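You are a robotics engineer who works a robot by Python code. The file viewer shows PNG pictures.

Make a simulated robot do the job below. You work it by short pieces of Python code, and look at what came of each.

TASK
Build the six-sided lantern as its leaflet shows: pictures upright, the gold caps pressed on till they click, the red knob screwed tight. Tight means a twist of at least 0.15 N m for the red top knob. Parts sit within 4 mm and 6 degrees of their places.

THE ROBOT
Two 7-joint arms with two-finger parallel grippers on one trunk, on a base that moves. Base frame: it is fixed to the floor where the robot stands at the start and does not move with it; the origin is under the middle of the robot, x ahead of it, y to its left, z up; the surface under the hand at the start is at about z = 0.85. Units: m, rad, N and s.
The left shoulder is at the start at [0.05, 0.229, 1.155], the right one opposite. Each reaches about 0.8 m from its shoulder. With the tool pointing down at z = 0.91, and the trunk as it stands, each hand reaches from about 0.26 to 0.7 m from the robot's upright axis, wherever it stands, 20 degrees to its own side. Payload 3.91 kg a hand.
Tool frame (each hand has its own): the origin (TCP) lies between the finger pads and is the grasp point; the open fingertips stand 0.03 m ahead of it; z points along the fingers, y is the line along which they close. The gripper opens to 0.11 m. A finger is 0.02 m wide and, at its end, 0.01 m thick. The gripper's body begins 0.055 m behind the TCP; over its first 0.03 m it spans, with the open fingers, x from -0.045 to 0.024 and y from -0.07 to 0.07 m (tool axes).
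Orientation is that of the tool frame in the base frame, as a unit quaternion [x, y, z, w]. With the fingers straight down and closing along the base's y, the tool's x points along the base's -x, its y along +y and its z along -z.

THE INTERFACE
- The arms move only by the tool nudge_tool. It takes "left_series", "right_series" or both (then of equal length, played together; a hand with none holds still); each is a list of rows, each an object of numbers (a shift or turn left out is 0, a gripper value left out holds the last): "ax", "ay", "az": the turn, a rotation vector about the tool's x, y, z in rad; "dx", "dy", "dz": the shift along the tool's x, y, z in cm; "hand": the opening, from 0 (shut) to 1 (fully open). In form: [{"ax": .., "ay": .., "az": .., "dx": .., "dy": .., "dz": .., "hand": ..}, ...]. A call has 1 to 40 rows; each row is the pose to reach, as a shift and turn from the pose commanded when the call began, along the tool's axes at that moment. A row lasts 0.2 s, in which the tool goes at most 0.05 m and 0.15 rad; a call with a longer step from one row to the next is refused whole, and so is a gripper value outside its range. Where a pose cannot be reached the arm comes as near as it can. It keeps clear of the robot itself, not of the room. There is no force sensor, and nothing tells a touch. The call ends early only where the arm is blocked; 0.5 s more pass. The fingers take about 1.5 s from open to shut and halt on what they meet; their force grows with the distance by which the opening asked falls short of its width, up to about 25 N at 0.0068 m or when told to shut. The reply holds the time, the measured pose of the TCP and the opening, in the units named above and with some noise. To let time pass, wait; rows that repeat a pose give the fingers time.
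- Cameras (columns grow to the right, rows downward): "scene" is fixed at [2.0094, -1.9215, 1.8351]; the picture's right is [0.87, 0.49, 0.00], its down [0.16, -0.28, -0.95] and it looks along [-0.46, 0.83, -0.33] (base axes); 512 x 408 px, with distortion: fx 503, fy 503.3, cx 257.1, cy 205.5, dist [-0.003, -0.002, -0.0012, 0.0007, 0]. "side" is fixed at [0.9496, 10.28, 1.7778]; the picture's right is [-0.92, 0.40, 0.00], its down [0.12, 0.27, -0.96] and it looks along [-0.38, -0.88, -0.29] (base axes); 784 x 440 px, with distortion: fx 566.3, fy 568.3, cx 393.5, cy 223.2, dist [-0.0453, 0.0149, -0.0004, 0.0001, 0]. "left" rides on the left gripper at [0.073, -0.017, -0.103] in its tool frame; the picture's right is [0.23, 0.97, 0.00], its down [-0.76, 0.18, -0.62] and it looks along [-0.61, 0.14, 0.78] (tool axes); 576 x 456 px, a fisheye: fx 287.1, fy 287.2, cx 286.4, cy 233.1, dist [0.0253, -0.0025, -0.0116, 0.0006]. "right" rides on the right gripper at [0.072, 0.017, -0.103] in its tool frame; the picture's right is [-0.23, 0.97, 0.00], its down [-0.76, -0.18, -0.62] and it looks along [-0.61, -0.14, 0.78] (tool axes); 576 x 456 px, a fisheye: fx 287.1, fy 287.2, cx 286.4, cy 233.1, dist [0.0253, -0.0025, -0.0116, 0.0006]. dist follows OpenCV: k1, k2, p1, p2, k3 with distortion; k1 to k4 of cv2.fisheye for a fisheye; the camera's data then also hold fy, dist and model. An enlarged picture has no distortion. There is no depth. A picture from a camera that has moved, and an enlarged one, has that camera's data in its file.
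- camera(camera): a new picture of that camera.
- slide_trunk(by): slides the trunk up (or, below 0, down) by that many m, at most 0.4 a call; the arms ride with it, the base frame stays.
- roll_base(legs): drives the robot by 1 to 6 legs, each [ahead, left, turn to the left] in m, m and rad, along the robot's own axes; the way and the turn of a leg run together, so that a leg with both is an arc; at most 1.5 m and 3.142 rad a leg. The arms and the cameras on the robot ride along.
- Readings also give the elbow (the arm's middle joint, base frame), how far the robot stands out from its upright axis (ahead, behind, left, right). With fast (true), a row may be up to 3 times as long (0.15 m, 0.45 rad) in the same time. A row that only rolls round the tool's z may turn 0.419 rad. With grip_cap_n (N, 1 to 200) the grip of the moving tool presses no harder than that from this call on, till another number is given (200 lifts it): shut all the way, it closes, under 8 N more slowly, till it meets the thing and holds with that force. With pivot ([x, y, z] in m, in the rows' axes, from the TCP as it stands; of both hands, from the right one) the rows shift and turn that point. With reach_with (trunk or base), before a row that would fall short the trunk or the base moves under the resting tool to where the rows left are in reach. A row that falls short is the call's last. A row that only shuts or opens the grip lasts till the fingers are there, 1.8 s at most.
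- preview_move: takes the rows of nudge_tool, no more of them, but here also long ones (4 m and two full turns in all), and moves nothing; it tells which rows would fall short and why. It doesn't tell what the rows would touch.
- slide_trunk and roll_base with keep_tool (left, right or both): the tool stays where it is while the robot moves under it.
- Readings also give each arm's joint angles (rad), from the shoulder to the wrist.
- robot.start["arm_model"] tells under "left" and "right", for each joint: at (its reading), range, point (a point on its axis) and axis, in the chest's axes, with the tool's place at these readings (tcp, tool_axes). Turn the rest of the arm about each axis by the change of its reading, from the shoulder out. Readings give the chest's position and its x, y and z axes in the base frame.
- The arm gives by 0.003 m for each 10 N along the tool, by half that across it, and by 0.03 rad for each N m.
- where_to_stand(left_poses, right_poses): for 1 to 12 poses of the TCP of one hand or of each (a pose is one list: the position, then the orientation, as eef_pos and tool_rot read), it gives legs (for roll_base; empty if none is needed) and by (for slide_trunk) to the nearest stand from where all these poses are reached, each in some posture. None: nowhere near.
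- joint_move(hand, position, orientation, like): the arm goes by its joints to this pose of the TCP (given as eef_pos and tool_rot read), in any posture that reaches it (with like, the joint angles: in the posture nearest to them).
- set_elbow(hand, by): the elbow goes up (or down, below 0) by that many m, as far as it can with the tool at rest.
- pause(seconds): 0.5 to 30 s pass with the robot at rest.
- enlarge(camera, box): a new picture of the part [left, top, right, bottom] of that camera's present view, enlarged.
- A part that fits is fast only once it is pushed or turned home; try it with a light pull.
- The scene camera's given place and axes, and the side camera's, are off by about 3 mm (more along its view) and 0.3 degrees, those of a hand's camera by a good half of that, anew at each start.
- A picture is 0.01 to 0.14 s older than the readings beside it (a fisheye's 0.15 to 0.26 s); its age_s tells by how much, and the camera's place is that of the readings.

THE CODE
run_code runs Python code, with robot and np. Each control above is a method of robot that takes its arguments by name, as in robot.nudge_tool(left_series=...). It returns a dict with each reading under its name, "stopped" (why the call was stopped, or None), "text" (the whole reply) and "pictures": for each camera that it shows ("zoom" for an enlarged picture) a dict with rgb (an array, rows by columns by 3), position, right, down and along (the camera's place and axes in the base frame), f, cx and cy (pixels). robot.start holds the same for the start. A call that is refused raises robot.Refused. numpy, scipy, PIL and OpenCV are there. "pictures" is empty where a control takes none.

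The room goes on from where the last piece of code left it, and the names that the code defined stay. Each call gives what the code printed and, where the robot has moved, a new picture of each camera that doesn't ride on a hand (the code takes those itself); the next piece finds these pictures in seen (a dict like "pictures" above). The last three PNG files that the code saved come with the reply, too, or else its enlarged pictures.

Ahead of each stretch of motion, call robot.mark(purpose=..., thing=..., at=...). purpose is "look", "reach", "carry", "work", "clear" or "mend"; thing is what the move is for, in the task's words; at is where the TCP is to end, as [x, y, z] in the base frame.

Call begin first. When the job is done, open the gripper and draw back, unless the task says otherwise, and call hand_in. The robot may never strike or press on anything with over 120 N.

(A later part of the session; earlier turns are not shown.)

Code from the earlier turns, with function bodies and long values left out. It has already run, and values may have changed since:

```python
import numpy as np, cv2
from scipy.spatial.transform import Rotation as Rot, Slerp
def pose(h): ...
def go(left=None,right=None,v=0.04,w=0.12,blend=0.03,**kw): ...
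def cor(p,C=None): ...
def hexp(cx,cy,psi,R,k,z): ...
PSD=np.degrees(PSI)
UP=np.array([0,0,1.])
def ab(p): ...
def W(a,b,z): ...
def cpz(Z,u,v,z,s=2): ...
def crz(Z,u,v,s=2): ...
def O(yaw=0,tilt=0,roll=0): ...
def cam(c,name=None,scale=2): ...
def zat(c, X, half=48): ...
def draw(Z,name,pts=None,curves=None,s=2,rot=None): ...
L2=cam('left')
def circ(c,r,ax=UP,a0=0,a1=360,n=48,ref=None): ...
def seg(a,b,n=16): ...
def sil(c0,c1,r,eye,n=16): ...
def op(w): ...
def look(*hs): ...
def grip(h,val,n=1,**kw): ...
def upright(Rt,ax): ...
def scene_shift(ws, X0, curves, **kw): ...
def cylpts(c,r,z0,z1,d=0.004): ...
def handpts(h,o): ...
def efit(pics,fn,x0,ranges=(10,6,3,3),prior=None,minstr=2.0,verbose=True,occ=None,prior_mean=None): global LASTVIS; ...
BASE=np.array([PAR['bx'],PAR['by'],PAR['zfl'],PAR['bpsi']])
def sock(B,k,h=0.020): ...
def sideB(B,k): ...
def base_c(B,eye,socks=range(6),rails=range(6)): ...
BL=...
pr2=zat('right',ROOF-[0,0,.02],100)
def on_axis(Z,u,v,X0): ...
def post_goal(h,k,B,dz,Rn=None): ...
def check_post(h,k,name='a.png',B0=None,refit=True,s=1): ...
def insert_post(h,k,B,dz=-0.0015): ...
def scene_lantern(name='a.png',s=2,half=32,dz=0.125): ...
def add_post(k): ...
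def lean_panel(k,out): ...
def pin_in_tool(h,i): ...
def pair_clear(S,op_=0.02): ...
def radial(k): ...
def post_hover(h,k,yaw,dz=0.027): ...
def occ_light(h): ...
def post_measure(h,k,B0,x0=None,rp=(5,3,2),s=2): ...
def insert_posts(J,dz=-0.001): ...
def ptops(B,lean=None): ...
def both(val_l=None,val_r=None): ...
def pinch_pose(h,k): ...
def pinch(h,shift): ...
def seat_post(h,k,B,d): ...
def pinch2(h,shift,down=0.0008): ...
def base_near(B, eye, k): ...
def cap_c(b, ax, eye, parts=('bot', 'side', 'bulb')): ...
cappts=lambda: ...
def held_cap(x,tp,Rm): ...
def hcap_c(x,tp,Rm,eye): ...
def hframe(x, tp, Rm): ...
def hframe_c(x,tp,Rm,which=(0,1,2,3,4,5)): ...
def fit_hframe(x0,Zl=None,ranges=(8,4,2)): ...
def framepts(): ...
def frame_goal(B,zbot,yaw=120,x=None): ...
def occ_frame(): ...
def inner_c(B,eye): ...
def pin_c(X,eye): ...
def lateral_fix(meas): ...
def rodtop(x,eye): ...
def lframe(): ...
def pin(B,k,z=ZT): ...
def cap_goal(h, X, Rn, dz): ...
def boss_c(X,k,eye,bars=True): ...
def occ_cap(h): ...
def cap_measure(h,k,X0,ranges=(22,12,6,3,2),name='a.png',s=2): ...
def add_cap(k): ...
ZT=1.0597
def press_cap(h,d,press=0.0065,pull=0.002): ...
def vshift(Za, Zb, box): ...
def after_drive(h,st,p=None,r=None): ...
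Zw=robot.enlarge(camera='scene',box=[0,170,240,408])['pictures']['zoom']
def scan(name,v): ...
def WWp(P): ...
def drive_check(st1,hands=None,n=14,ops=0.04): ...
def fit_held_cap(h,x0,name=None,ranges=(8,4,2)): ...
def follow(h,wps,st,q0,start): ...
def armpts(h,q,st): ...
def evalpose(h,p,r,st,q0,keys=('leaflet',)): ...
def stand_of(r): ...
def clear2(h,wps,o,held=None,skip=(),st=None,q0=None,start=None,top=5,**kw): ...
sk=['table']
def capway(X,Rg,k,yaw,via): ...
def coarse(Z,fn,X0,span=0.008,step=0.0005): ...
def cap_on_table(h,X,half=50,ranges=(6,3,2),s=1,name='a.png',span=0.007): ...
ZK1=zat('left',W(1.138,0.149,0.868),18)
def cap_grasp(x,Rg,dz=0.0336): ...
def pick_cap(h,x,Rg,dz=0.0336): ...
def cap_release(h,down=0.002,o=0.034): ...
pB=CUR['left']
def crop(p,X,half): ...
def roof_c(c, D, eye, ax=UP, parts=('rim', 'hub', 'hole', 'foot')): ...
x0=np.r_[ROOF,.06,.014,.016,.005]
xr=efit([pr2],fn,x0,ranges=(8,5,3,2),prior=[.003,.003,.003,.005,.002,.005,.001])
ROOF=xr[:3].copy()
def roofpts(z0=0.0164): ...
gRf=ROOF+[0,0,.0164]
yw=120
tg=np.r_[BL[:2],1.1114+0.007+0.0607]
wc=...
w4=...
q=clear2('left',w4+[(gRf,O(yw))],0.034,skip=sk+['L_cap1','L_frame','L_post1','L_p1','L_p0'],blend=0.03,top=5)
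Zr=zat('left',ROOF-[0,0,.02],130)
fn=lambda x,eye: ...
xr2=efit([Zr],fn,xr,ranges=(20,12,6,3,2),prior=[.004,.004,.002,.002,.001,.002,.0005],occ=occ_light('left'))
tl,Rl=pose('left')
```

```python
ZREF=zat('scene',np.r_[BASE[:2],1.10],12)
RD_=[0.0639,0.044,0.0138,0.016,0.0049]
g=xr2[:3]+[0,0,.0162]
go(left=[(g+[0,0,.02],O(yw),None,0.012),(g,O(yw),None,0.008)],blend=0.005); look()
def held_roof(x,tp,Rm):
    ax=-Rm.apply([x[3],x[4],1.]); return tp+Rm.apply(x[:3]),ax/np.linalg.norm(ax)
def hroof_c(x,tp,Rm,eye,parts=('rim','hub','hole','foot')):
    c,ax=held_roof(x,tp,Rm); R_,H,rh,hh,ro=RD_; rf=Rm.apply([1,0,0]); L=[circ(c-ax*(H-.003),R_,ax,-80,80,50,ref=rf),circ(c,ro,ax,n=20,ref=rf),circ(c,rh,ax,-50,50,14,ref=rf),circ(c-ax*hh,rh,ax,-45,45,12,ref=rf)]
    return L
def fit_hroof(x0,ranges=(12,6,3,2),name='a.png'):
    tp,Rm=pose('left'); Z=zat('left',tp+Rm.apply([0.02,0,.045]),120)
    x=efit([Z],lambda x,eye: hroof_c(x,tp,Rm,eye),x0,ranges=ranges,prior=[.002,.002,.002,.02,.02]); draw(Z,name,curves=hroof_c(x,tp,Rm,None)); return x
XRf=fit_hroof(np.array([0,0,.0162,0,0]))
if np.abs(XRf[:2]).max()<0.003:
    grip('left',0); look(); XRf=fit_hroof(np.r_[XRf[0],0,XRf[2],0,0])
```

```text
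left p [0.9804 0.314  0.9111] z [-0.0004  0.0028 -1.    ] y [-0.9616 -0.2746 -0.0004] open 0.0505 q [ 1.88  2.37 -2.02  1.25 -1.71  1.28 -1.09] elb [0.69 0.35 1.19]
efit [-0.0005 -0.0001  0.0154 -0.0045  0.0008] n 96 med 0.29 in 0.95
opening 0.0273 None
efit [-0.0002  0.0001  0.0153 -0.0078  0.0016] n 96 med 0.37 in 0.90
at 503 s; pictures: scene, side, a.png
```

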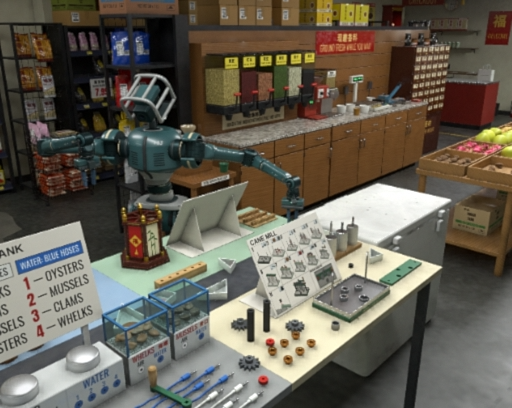

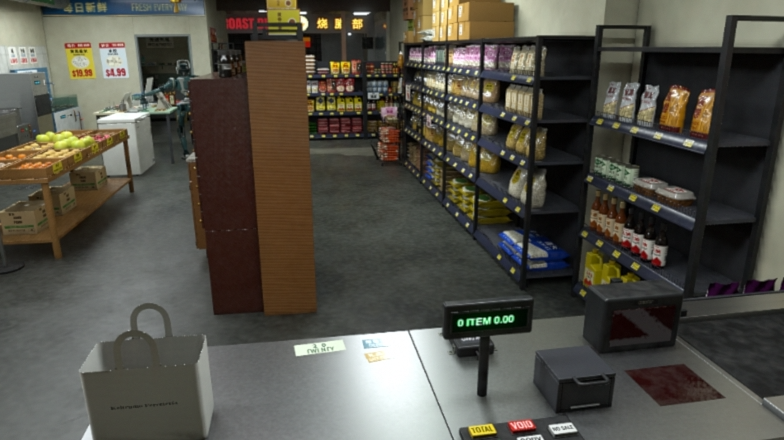

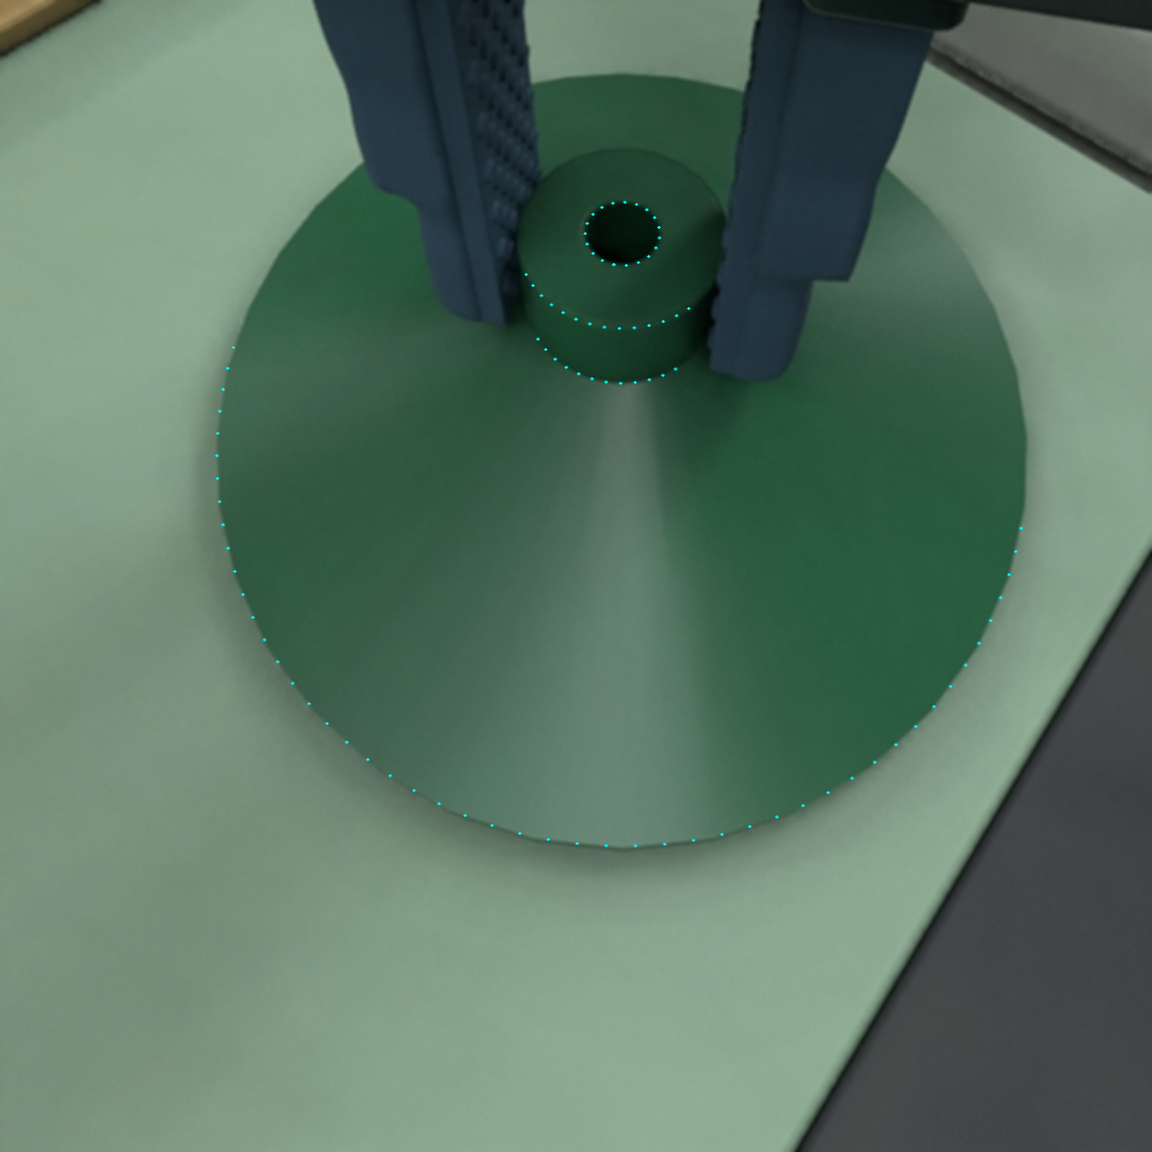

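```python
tl,Rl=pose('left'); up=Rl.inv().apply(-UP); XRf=np.array([-.0003,.0001,.0153,0.5*(up[0]/up[2]-0.004),0.5*up[1]/up[2]]); print(XRf)
def roof_goal(C,zbot,Rn):
    c,ax=held_roof(XRf,np.zeros(3),Rot.identity()); Rt=upright(Rn,ax); return np.r_[C[:2],zbot]-Rt.apply(c-ax*RD_[1]),Rt
tg,Rt=roof_goal((BL+BASE)/2,1.1114+0.007,O(45))
wc=[(tl+[0,0,.05],Rl,None,0.02),(W(0.89,0.40,1.03),O(yw-10)),(W(0.88,0.0,1.11),O(75)),(W(0.80,-0.19,1.19),O(55)),(tg+[0,0,.015],Rt,None,.03),(tg,Rt,None,0.008)]
q=clear2('left',wc,0.028,held=roofpts(.0153),skip=sk,blend=0.03,top=8)
robot.mark(purpose='carry',thing='roof',at=[float(tg[0]),float(tg[1]),1.119])
go(left=wc,blend=0.03); look()
tl,Rl=pose('left'); XR2=fit_hroof(XRf,ranges=(6,3,2),name=None)
ZL=zat('left',np.r_[BASE[:2],1.06]+Rl.apply([.06,0,0]),150); draw(ZL,'a.png',curves=hroof_c(XRf,tl,Rl,None)+base_c(BL,cor(ZL)['position'],rails=[]))
cam('scene'); Zs_=zat('scene',np.r_[BASE[:2],1.10],12); draw(Zs_,'b.png');
```

```text
[-0.0003  0.0001  0.0153 -0.001   0.0001]
rows 32 err 0.0002 margin 0.17 j2@3 q [ 1.8   0.5  -1.56  1.57 -1.37  1.7  -0.25] elb [0.76 0.05 1.33] held-rod 8@31 held-L_cap3 27@31 held-L_cap2 27@31 held-L_cap4 27@31 held-L_cap1 27@31 held-L_cap0 28@31 held-L_cap5 28@31 hand-rod 37@31
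left p [ 0.5576 -0.3532  1.1805] z [-0.0028 -0.0049 -1.    ] y [-0.5215  0.8532 -0.0028] open 0.0273 q [ 1.8   0.5  -1.54  1.57 -1.36  1.7  -0.26] elb [ 0.75 -0.12  1.32]
efit [-0.0002  0.0002  0.0154 -0.0013 -0.0008] n 96 med 0.45 in 0.76
at 510 s; pictures: scene, side, a.png, b.png
```

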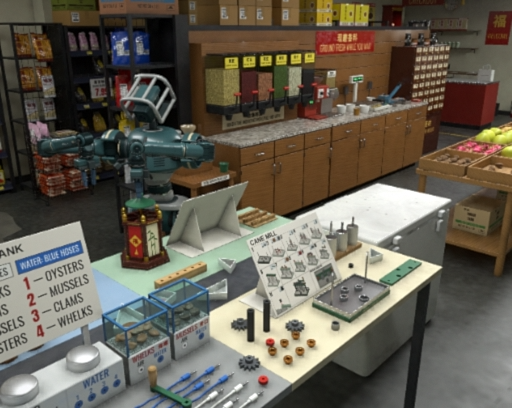

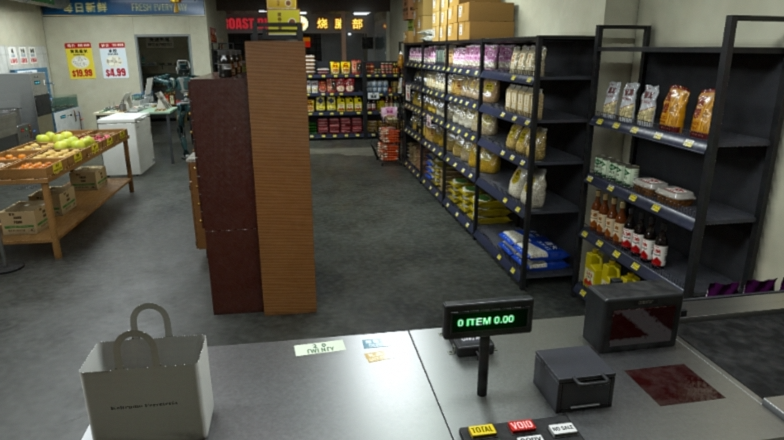

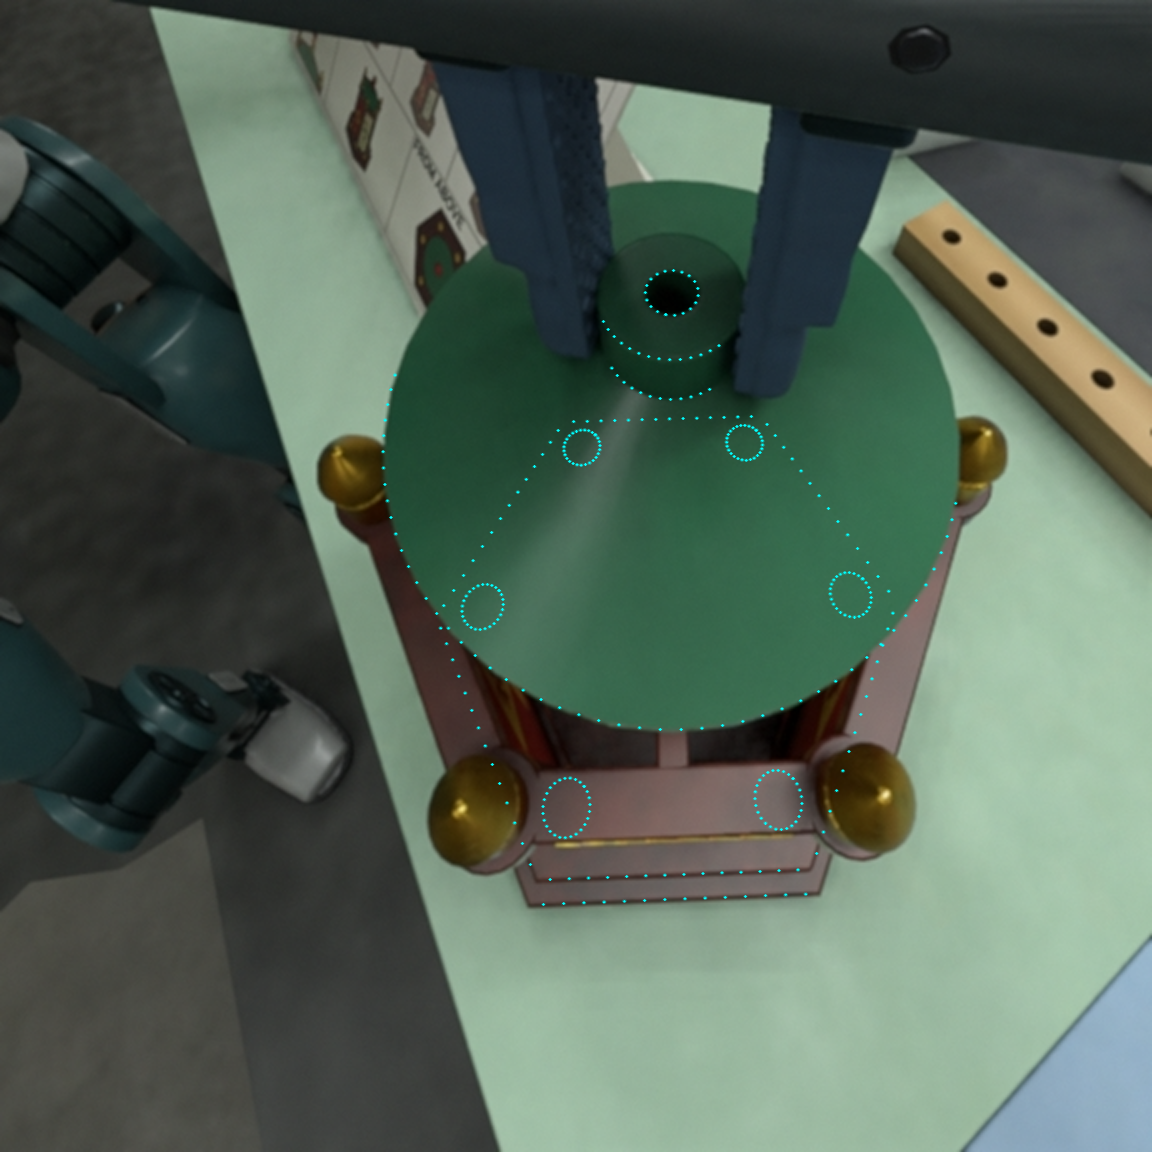

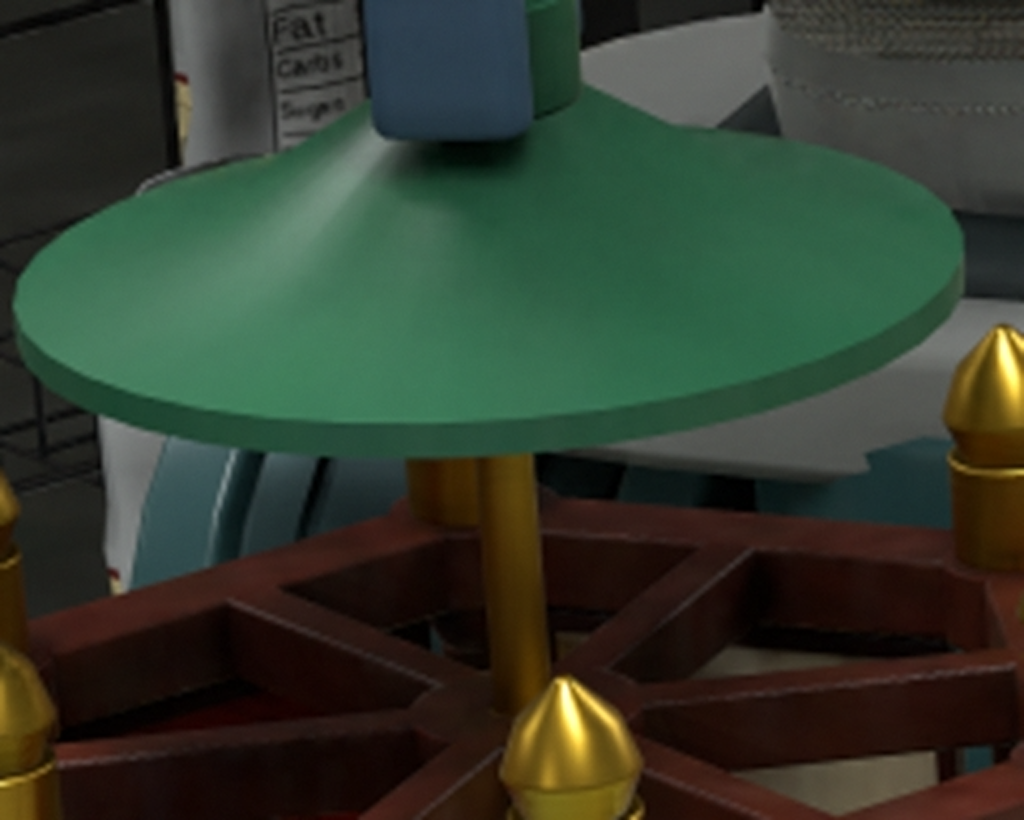

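```python
c,ax=held_roof(XRf,tl,Rl); rb=c-ax*RD_[1]; print('roof bottom',rb)
def occ_roof():
    P=tl+Rl.apply(roofpts(.0153)); P=P[np.linalg.norm((P-c)[:,:2],axis=1)<0.0615]
    return np.vstack([P,tl+Rl.apply(handpts('left',.027))[np.linalg.norm(handpts('left',.027)-[.073,-.017,-.103],axis=1)>.05]]+[cylpts(sock(BASE,k),.005,1.065,1.088) for k in range(6)])
ZL2=zat('left',np.r_[BASE[:2],1.06]+Rl.apply([.075,-0.017,0]),100)
def lf_c(x,eye):
    B_=np.r_[x[:2],ZT,x[2]]; L=[]
    for k in (2,3,4):
        cc_,al,nv=sideB(B_,k)
        for w_ in(.0065,-.0065): L.append(seg(cc_+nv*w_-al*.026,cc_+nv*w_+al*.026,14))
    cc_,al,nv=sideB(B_,3); L+=[seg(cc_-nv*.008+al*s_,cc_-nv*.014+al*s_,6) for s_ in(.003,-.003)]
    for k in(3,4):
        X=np.r_[sock(B_,k)[:2],ZT]; L.append(circ(X,.0117,UP,-60,60,16,ref=X-B_[:3]))
    return L
xf=efit([ZL2],lf_c,np.r_[BL[:2],BL[3]],ranges=(10,6,3,2),prior=[.003,.003,.01],occ=occ_roof()); vis=np.vstack(lf_c(xf,None))[LASTVIS[0]]
def lb_c(x,eye):
    L=[]
    for R_,z in((.1112,.8783),(.1212,.86)):
        a=hexp(x[0],x[1],x[2],R_,3,z); b=hexp(x[0],x[1],x[2],R_,4,z); a0=hexp(x[0],x[1],x[2],R_,2,z); b1=hexp(x[0],x[1],x[2],R_,5,z)
        L+=[seg(a*.97+b*.03,a*.03+b*.97,20),seg(a*.98+a0*.02,a*.88+a0*.12,6),seg(b*.98+b1*.02,b*.88+b1*.12,6)]
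    return L
xb=efit([ZL2],lb_c,np.r_[BL[:2],BL[3]],ranges=(6,3,2),prior=[.003,.003,.003])
draw(ZL2,'a.png',curves=[vis]+lb_c(xb,None))
eye=cor(ZL2)['position']; e1=np.cross(rb-eye,UP); e1/=np.linalg.norm(e1); e2=np.cross(UP,e1); f1=np.array([.7342,.6789,0])
for nm,x_ in(('frame',xf),('base',xb)):
    dd=np.r_[rb[:2]-x_[:2],0]; print(nm,'roof off mm',dd*1000,'hand lateral',dd@e1*1000,'scene lateral',dd@f1*1000)
print(e1)
Xr,f1,f2=scene_shift(Zs_,np.r_[BASE[:2],1.1114],lambda X,eye: sil(X-[0,0,.018],X-[0,0,.045],.004,eye,30),ranges=(12,6,3,2))
Xo,f1,f2=scene_shift(Zs_,rb,lambda X,eye: [circ(X,.0639,UP,-88,88,60,ref=eye-X),circ(X+[0,0,.0045],.0639,UP,92,130,14,ref=eye-X),circ(X+[0,0,.0045],.0639,UP,-130,-92,14,ref=eye-X)],ranges=(12,6,3,2))
print('scene roof-rod',(Xo-Xr)@f1*1000,'z',Xo[2])
draw(ZREF,'b.png');
```

```text
roof bottom [ 0.5559 -0.3538  1.1193]
efit [ 0.5549 -0.3529 -0.2385] n 95 med 0.60 in 0.63
efit [ 0.5554 -0.3527 -0.2358] n 63 med 0.10 in 0.95
frame roof off mm [ 0.9694 -0.947   0.    ] hand lateral 1.3548813803145492 scene lateral 0.06875682491253621
base roof off mm [ 0.5025 -1.1618  0.    ] hand lateral 1.181250156789705 scene lateral -0.41975465540377355
[ 0.7003 -0.7139  0.    ]
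efit [ 0.0001 -0.0003] n 59 med 0.34 in 0.97
efit [ 0.0017 -0.0022] n 88 med 0.58 in 0.76
scene roof-rod 0.4981070390228631 z 1.1171589887376174
at 510 s; pictures: a.png, b.png
```

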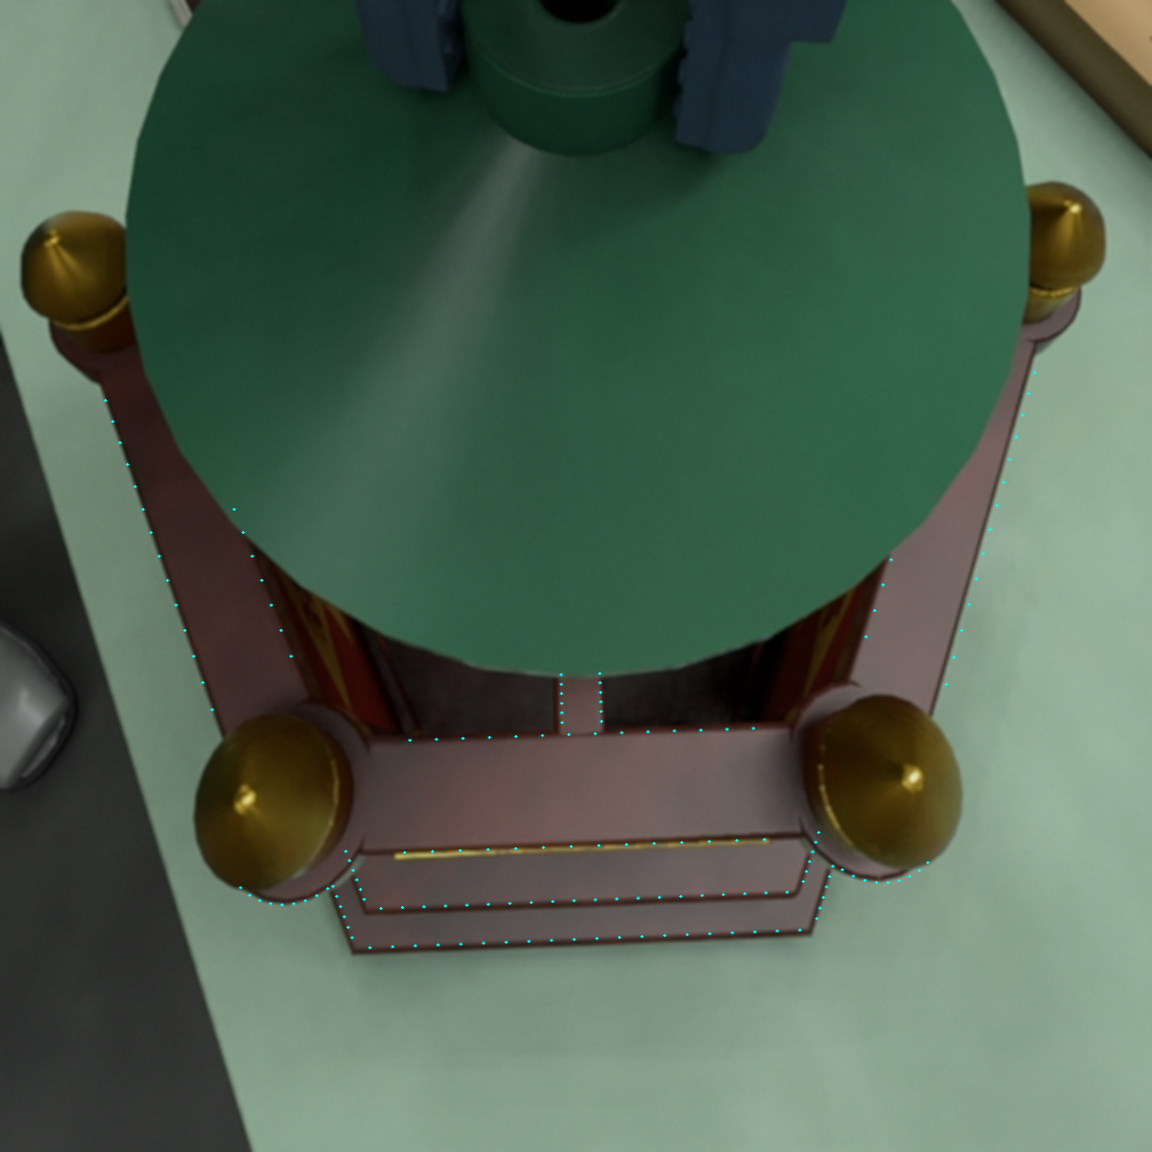

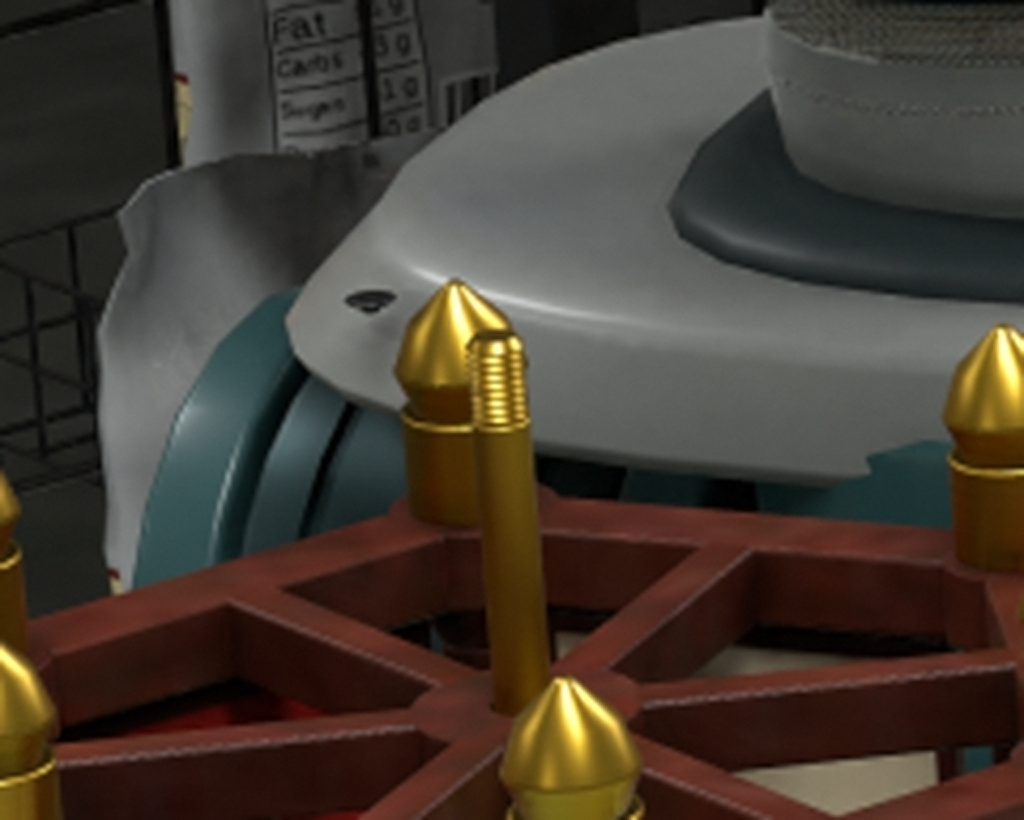

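```python
cor_=-0.00125*e1+0.0001*f1
go(left=[(tl+cor_-[0,0,.004],Rl,None,0.002),(tl+cor_-[0,0,.014],Rl,None,0.003)],blend=0.001); look()
t2,R2=pose('left'); print((t2-tl)*1000,(Rl.inv()*R2).as_rotvec()*1000)
cam('scene'); Zs2=zat('scene',np.r_[BASE[:2],1.10],12); draw(Zs2,'b.png')
Xo2,f1,f2=scene_shift(Zs2,Xo+cor_-[0,0,.014],lambda X,eye: [circ(X,.0639,UP,-88,88,60,ref=eye-X),circ(X+[0,0,.0045],.0639,UP,92,130,14,ref=eye-X),circ(X+[0,0,.0045],.0639,UP,-130,-92,14,ref=eye-X)],ranges=(12,6,3,2)); print('scene move',(Xo2-Xo)*1000)
XR2=fit_hroof(XRf,ranges=(6,3,2),name=None)
```

```text
left p [ 0.5578 -0.3522  1.1663] z [-0.0008 -0.0044 -1.    ] y [-0.5215  0.8532 -0.0033] open 0.0273 q [ 1.78  0.51 -1.56  1.58 -1.38  1.68 -0.25] elb [ 0.75 -0.12  1.32]
[ -0.5963   1.6519 -13.5211] [-0.0421 -1.0865  0.1948]
efit [ 0.0004 -0.0001] n 88 med 0.54 in 0.76
scene move [ -0.493    1.2135 -14.07  ]
efit [ 0.0002  0.0001  0.0149 -0.0134  0.0026] n 96 med 0.43 in 0.86
at 512 s; pictures: scene, side, b.png
```

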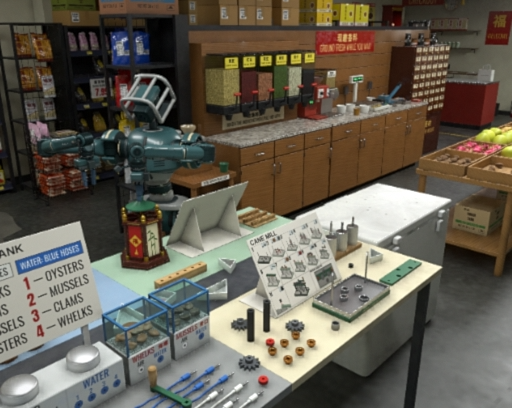

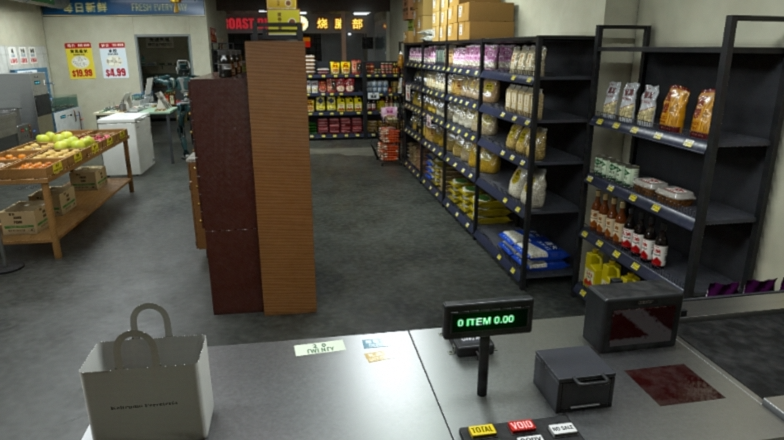

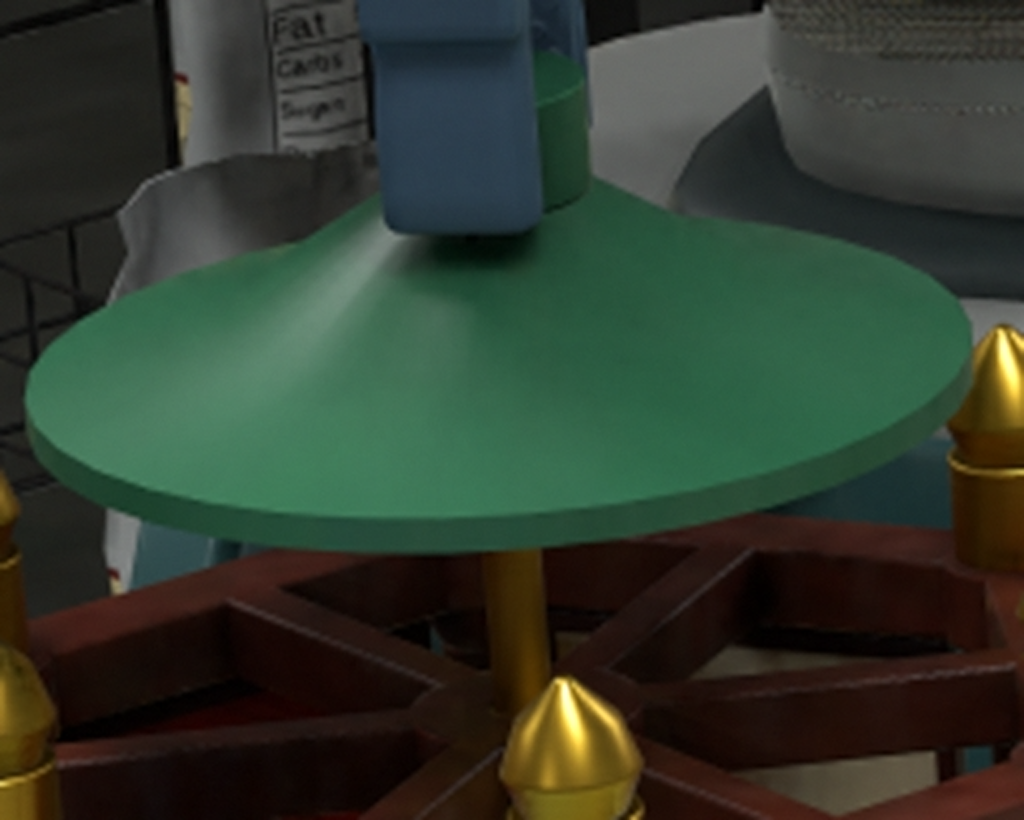

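```python
go(left=[(t2-[0,0,.030],R2)],v=0.005); look()
t3,R3=pose('left'); print((t3-t2)*1000)
cam('scene'); Zs2=zat('scene',np.r_[BASE[:2],1.10],12); draw(Zs2,'b.png')
XR2=fit_hroof(XRf,ranges=(6,3,2),name='a.png')
```

```text
left p [ 0.5561 -0.3533  1.1358] z [-0.0028 -0.0049 -1.    ] y [-0.5215  0.8532 -0.0028] open 0.0273 q [ 1.73  0.52 -1.58  1.61 -1.43  1.63 -0.24] elb [ 0.76 -0.13  1.3 ]
[  1.4603  -0.5419 -29.4424]
efit [-0.0001  0.0001  0.0151 -0.0068  0.0028] n 96 med 0.38 in 0.86
at 515 s; pictures: scene, side, b.png, a.png
```

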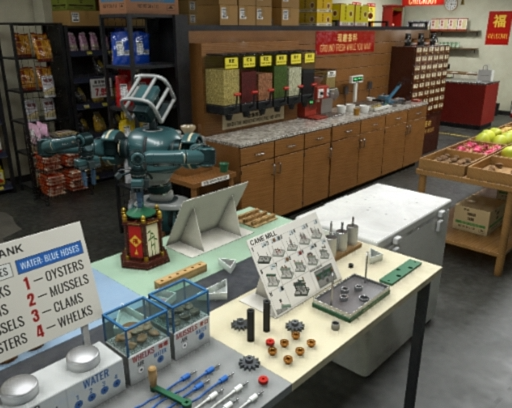

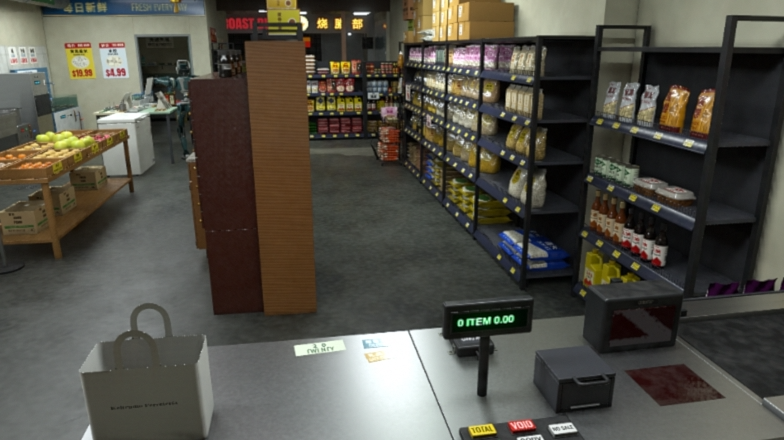

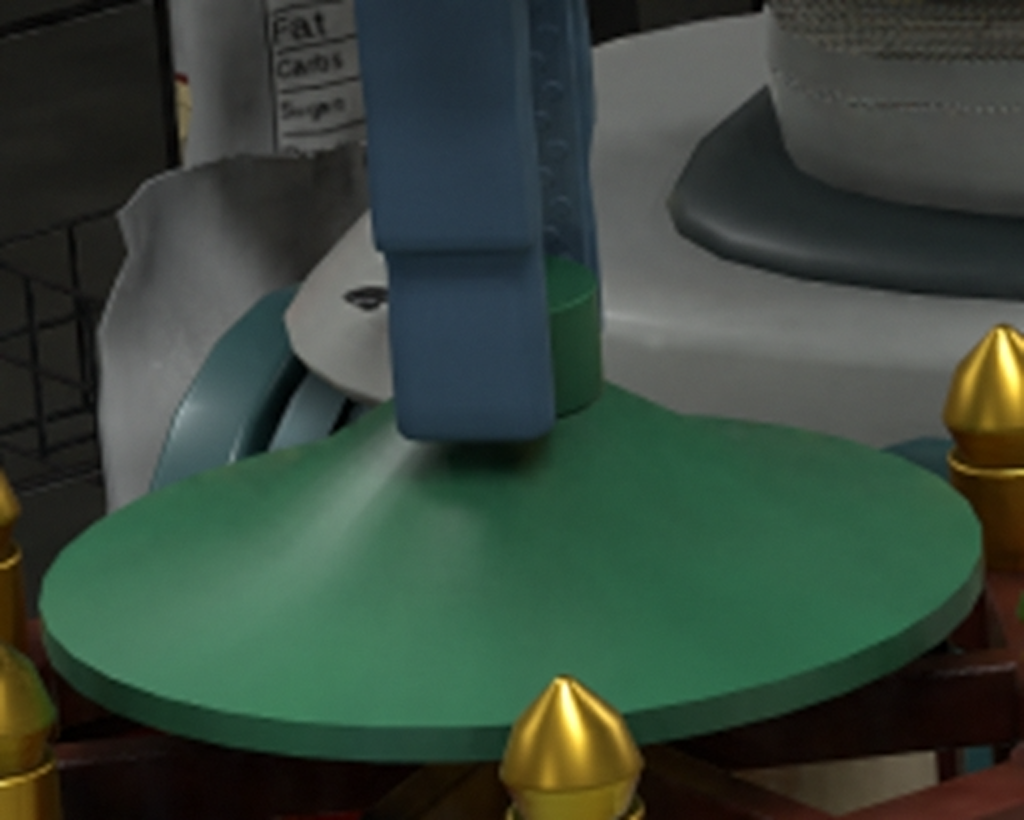

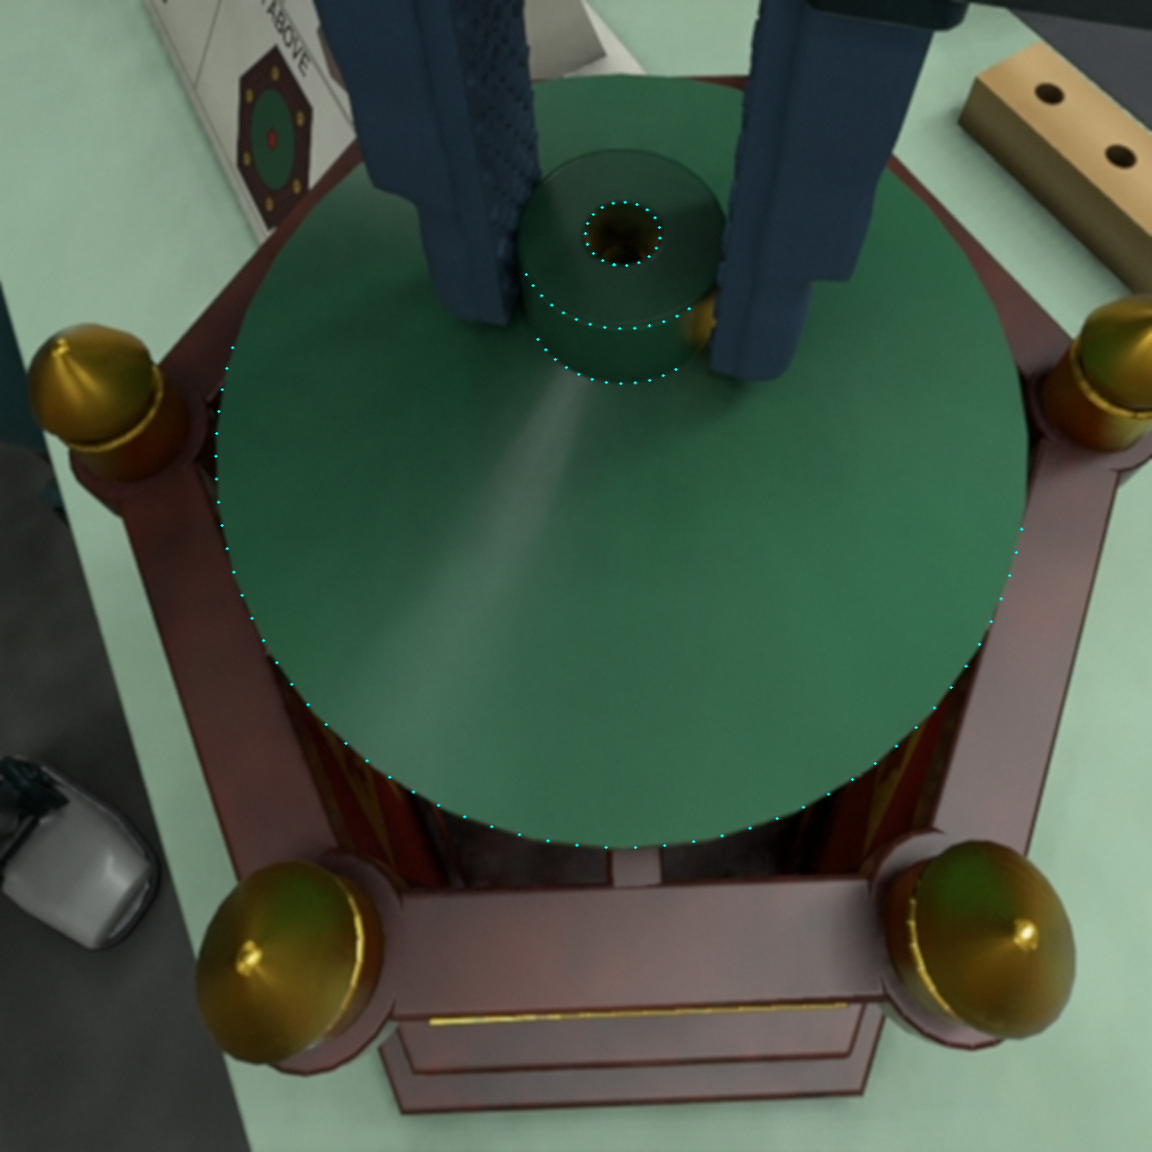

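```python
c,ax=held_roof(XRf,t3,R3); zb=(c-ax*RD_[1])[2]; print(zb)
go(left=[(t3-[0,0,.012],R3,None,.005),(t3-[0,0,.0163],R3,None,.0025)],blend=0.001); look()
t4,R4=pose('left'); print((t4-t3)*1000)
cam('scene'); Zs2=zat('scene',np.r_[BASE[:2],1.08],14); draw(Zs2,'b.png')
c,ax=held_roof(XRf,t4,R4); ZH=zat('left',c,45); draw(ZH,'a.png',curves=hroof_c(XRf,t4,R4,None));
```

```text
1.0763090189021447
left p [ 0.5581 -0.3523  1.1218] z [-0.0008 -0.0044 -1.    ] y [-0.5215  0.8532 -0.0033] open 0.0273 q [ 1.71  0.52 -1.59  1.62 -1.45  1.61 -0.24] elb [ 0.76 -0.12  1.3 ]
[ -0.1418   0.2567 -15.9376]
at 517 s; pictures: scene, side, b.png, a.png
```

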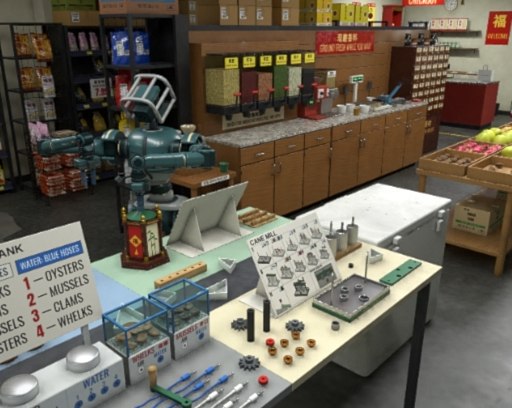

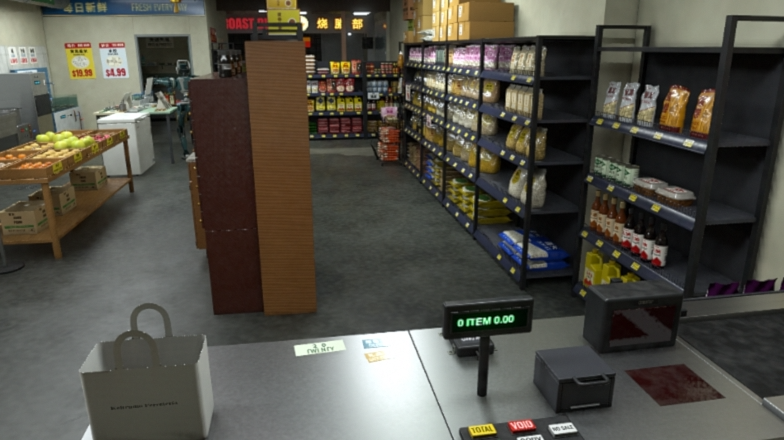

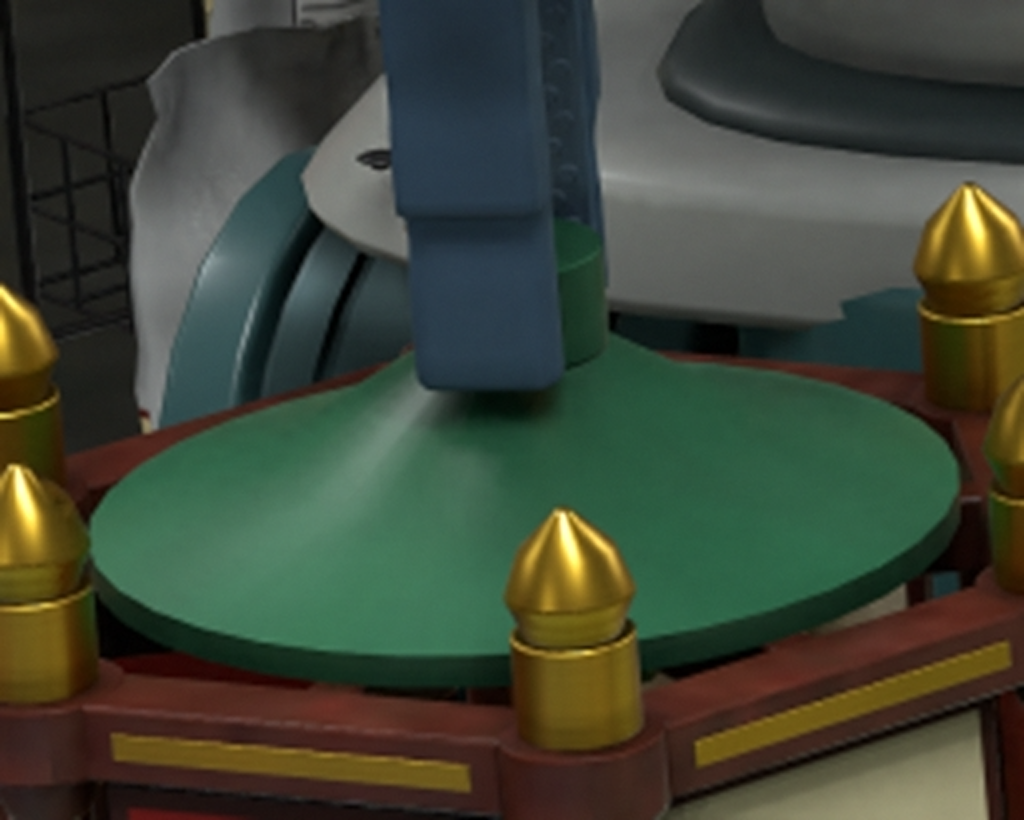

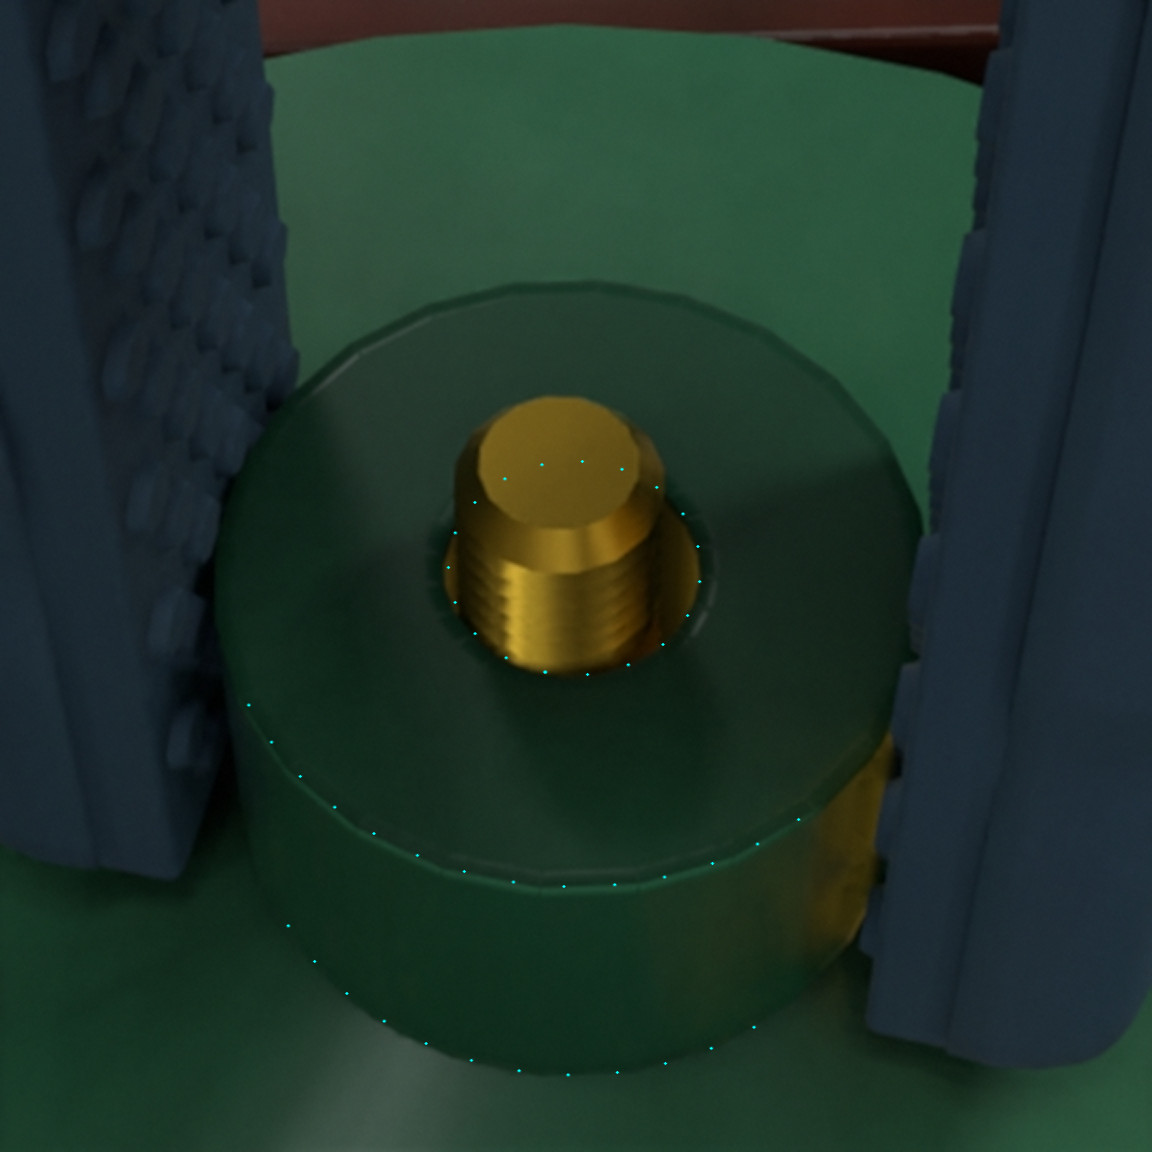

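```python
Pb=np.array([cpz(ZK1,*uv,.8512) for uv in[(420,655),(443,712),(528,785),(648,846),(778,882),(875,880)]])
A=np.c_[2*Pb[:,:2],np.ones(6)]; s_=np.linalg.lstsq(A,(Pb[:,:2]**2).sum(1),rcond=None)[0]; KC=np.r_[s_[:2],.8512]; KR=np.sqrt(s_[2]+s_[:2]@s_[:2]); print(ab(KC),KR,np.degrees(np.arctan2(Pb[:,1]-KC[1],Pb[:,0]-KC[0]))-PSD)
for uv,P_ in zip([(600,528),(632,592),(725,667),(840,728),(980,765),(1078,762)],Pb): print(on_axis(ZK1,*uv,P_)[2]-.8512,end=' ')
print()
def kn_c(b,eye,D,psi=0,ax=UP):
    r,h,rb,hb,rt,ht=D; return [circ(b,r,ax,n=13,ref=[np.cos(psi),np.sin(psi),0]),circ(b+ax*h,r,ax,n=13,ref=[np.cos(psi),np.sin(psi),0]),circ(b+ax*hb,rb,ax,n=40),circ(b+ax*ht,rt,ax,n=30)]
psiK=np.arctan2(Pb[2,1]-KC[1],Pb[2,0]-KC[0])
draw(ZK1,'a.png',curves=kn_c(KC,None,[KR,.014,.0125,.021,.008,.030],psiK))
tr_=[ab(cpz(pB,*uv,.885)) for uv in[(1083,405),(988,643)]]; print(np.round(tr_,3))
tr2=[ab(cpz(L2,*uv,.885)) for uv in[(18,602),(115,565),(58,662)]]; print(np.round(tr2,3))
tr3=[ab(cpz(L2,*uv,.8515)) for uv in[(163,582),(437,637),(459,565)]]; print('mill foot',np.round(tr3,3))
for nm,uv in dict(tr=(849,242),br=(944,513)).items():
    o,d=crz(Zw,*uv); print(nm,np.round(ab(cpz(Zw,*uv,1.114 if nm=='tr' else .853)),3))
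print(np.round(ab(cpz(Zw,828,447,.853)),3))
```

```text
[1.1305 0.1454 0.8512] 0.014784268073570951 [ 153.0888  180.8196 -148.8634 -119.5972  -88.8241  -58.6859]
0.01400441244890982 0.013770895731935018 0.013718293656923564 0.01333984071980554 0.013384474875437258 0.01334320744179962 
[[1.015 0.356 0.885]
 [0.947 0.21  0.885]]
[[1.017 0.349 0.885]
 [1.158 0.275 0.885]
 [0.956 0.204 0.885]]
mill foot [[ 1.194  0.219  0.852]
 [ 1.2   -0.189  0.852]
 [ 1.385 -0.185  0.852]]
tr [ 1.239 -0.188  1.114]
br [ 1.386 -0.201  0.853]
[ 1.202 -0.186  0.853]
at 517 s; pictures: a.png
```

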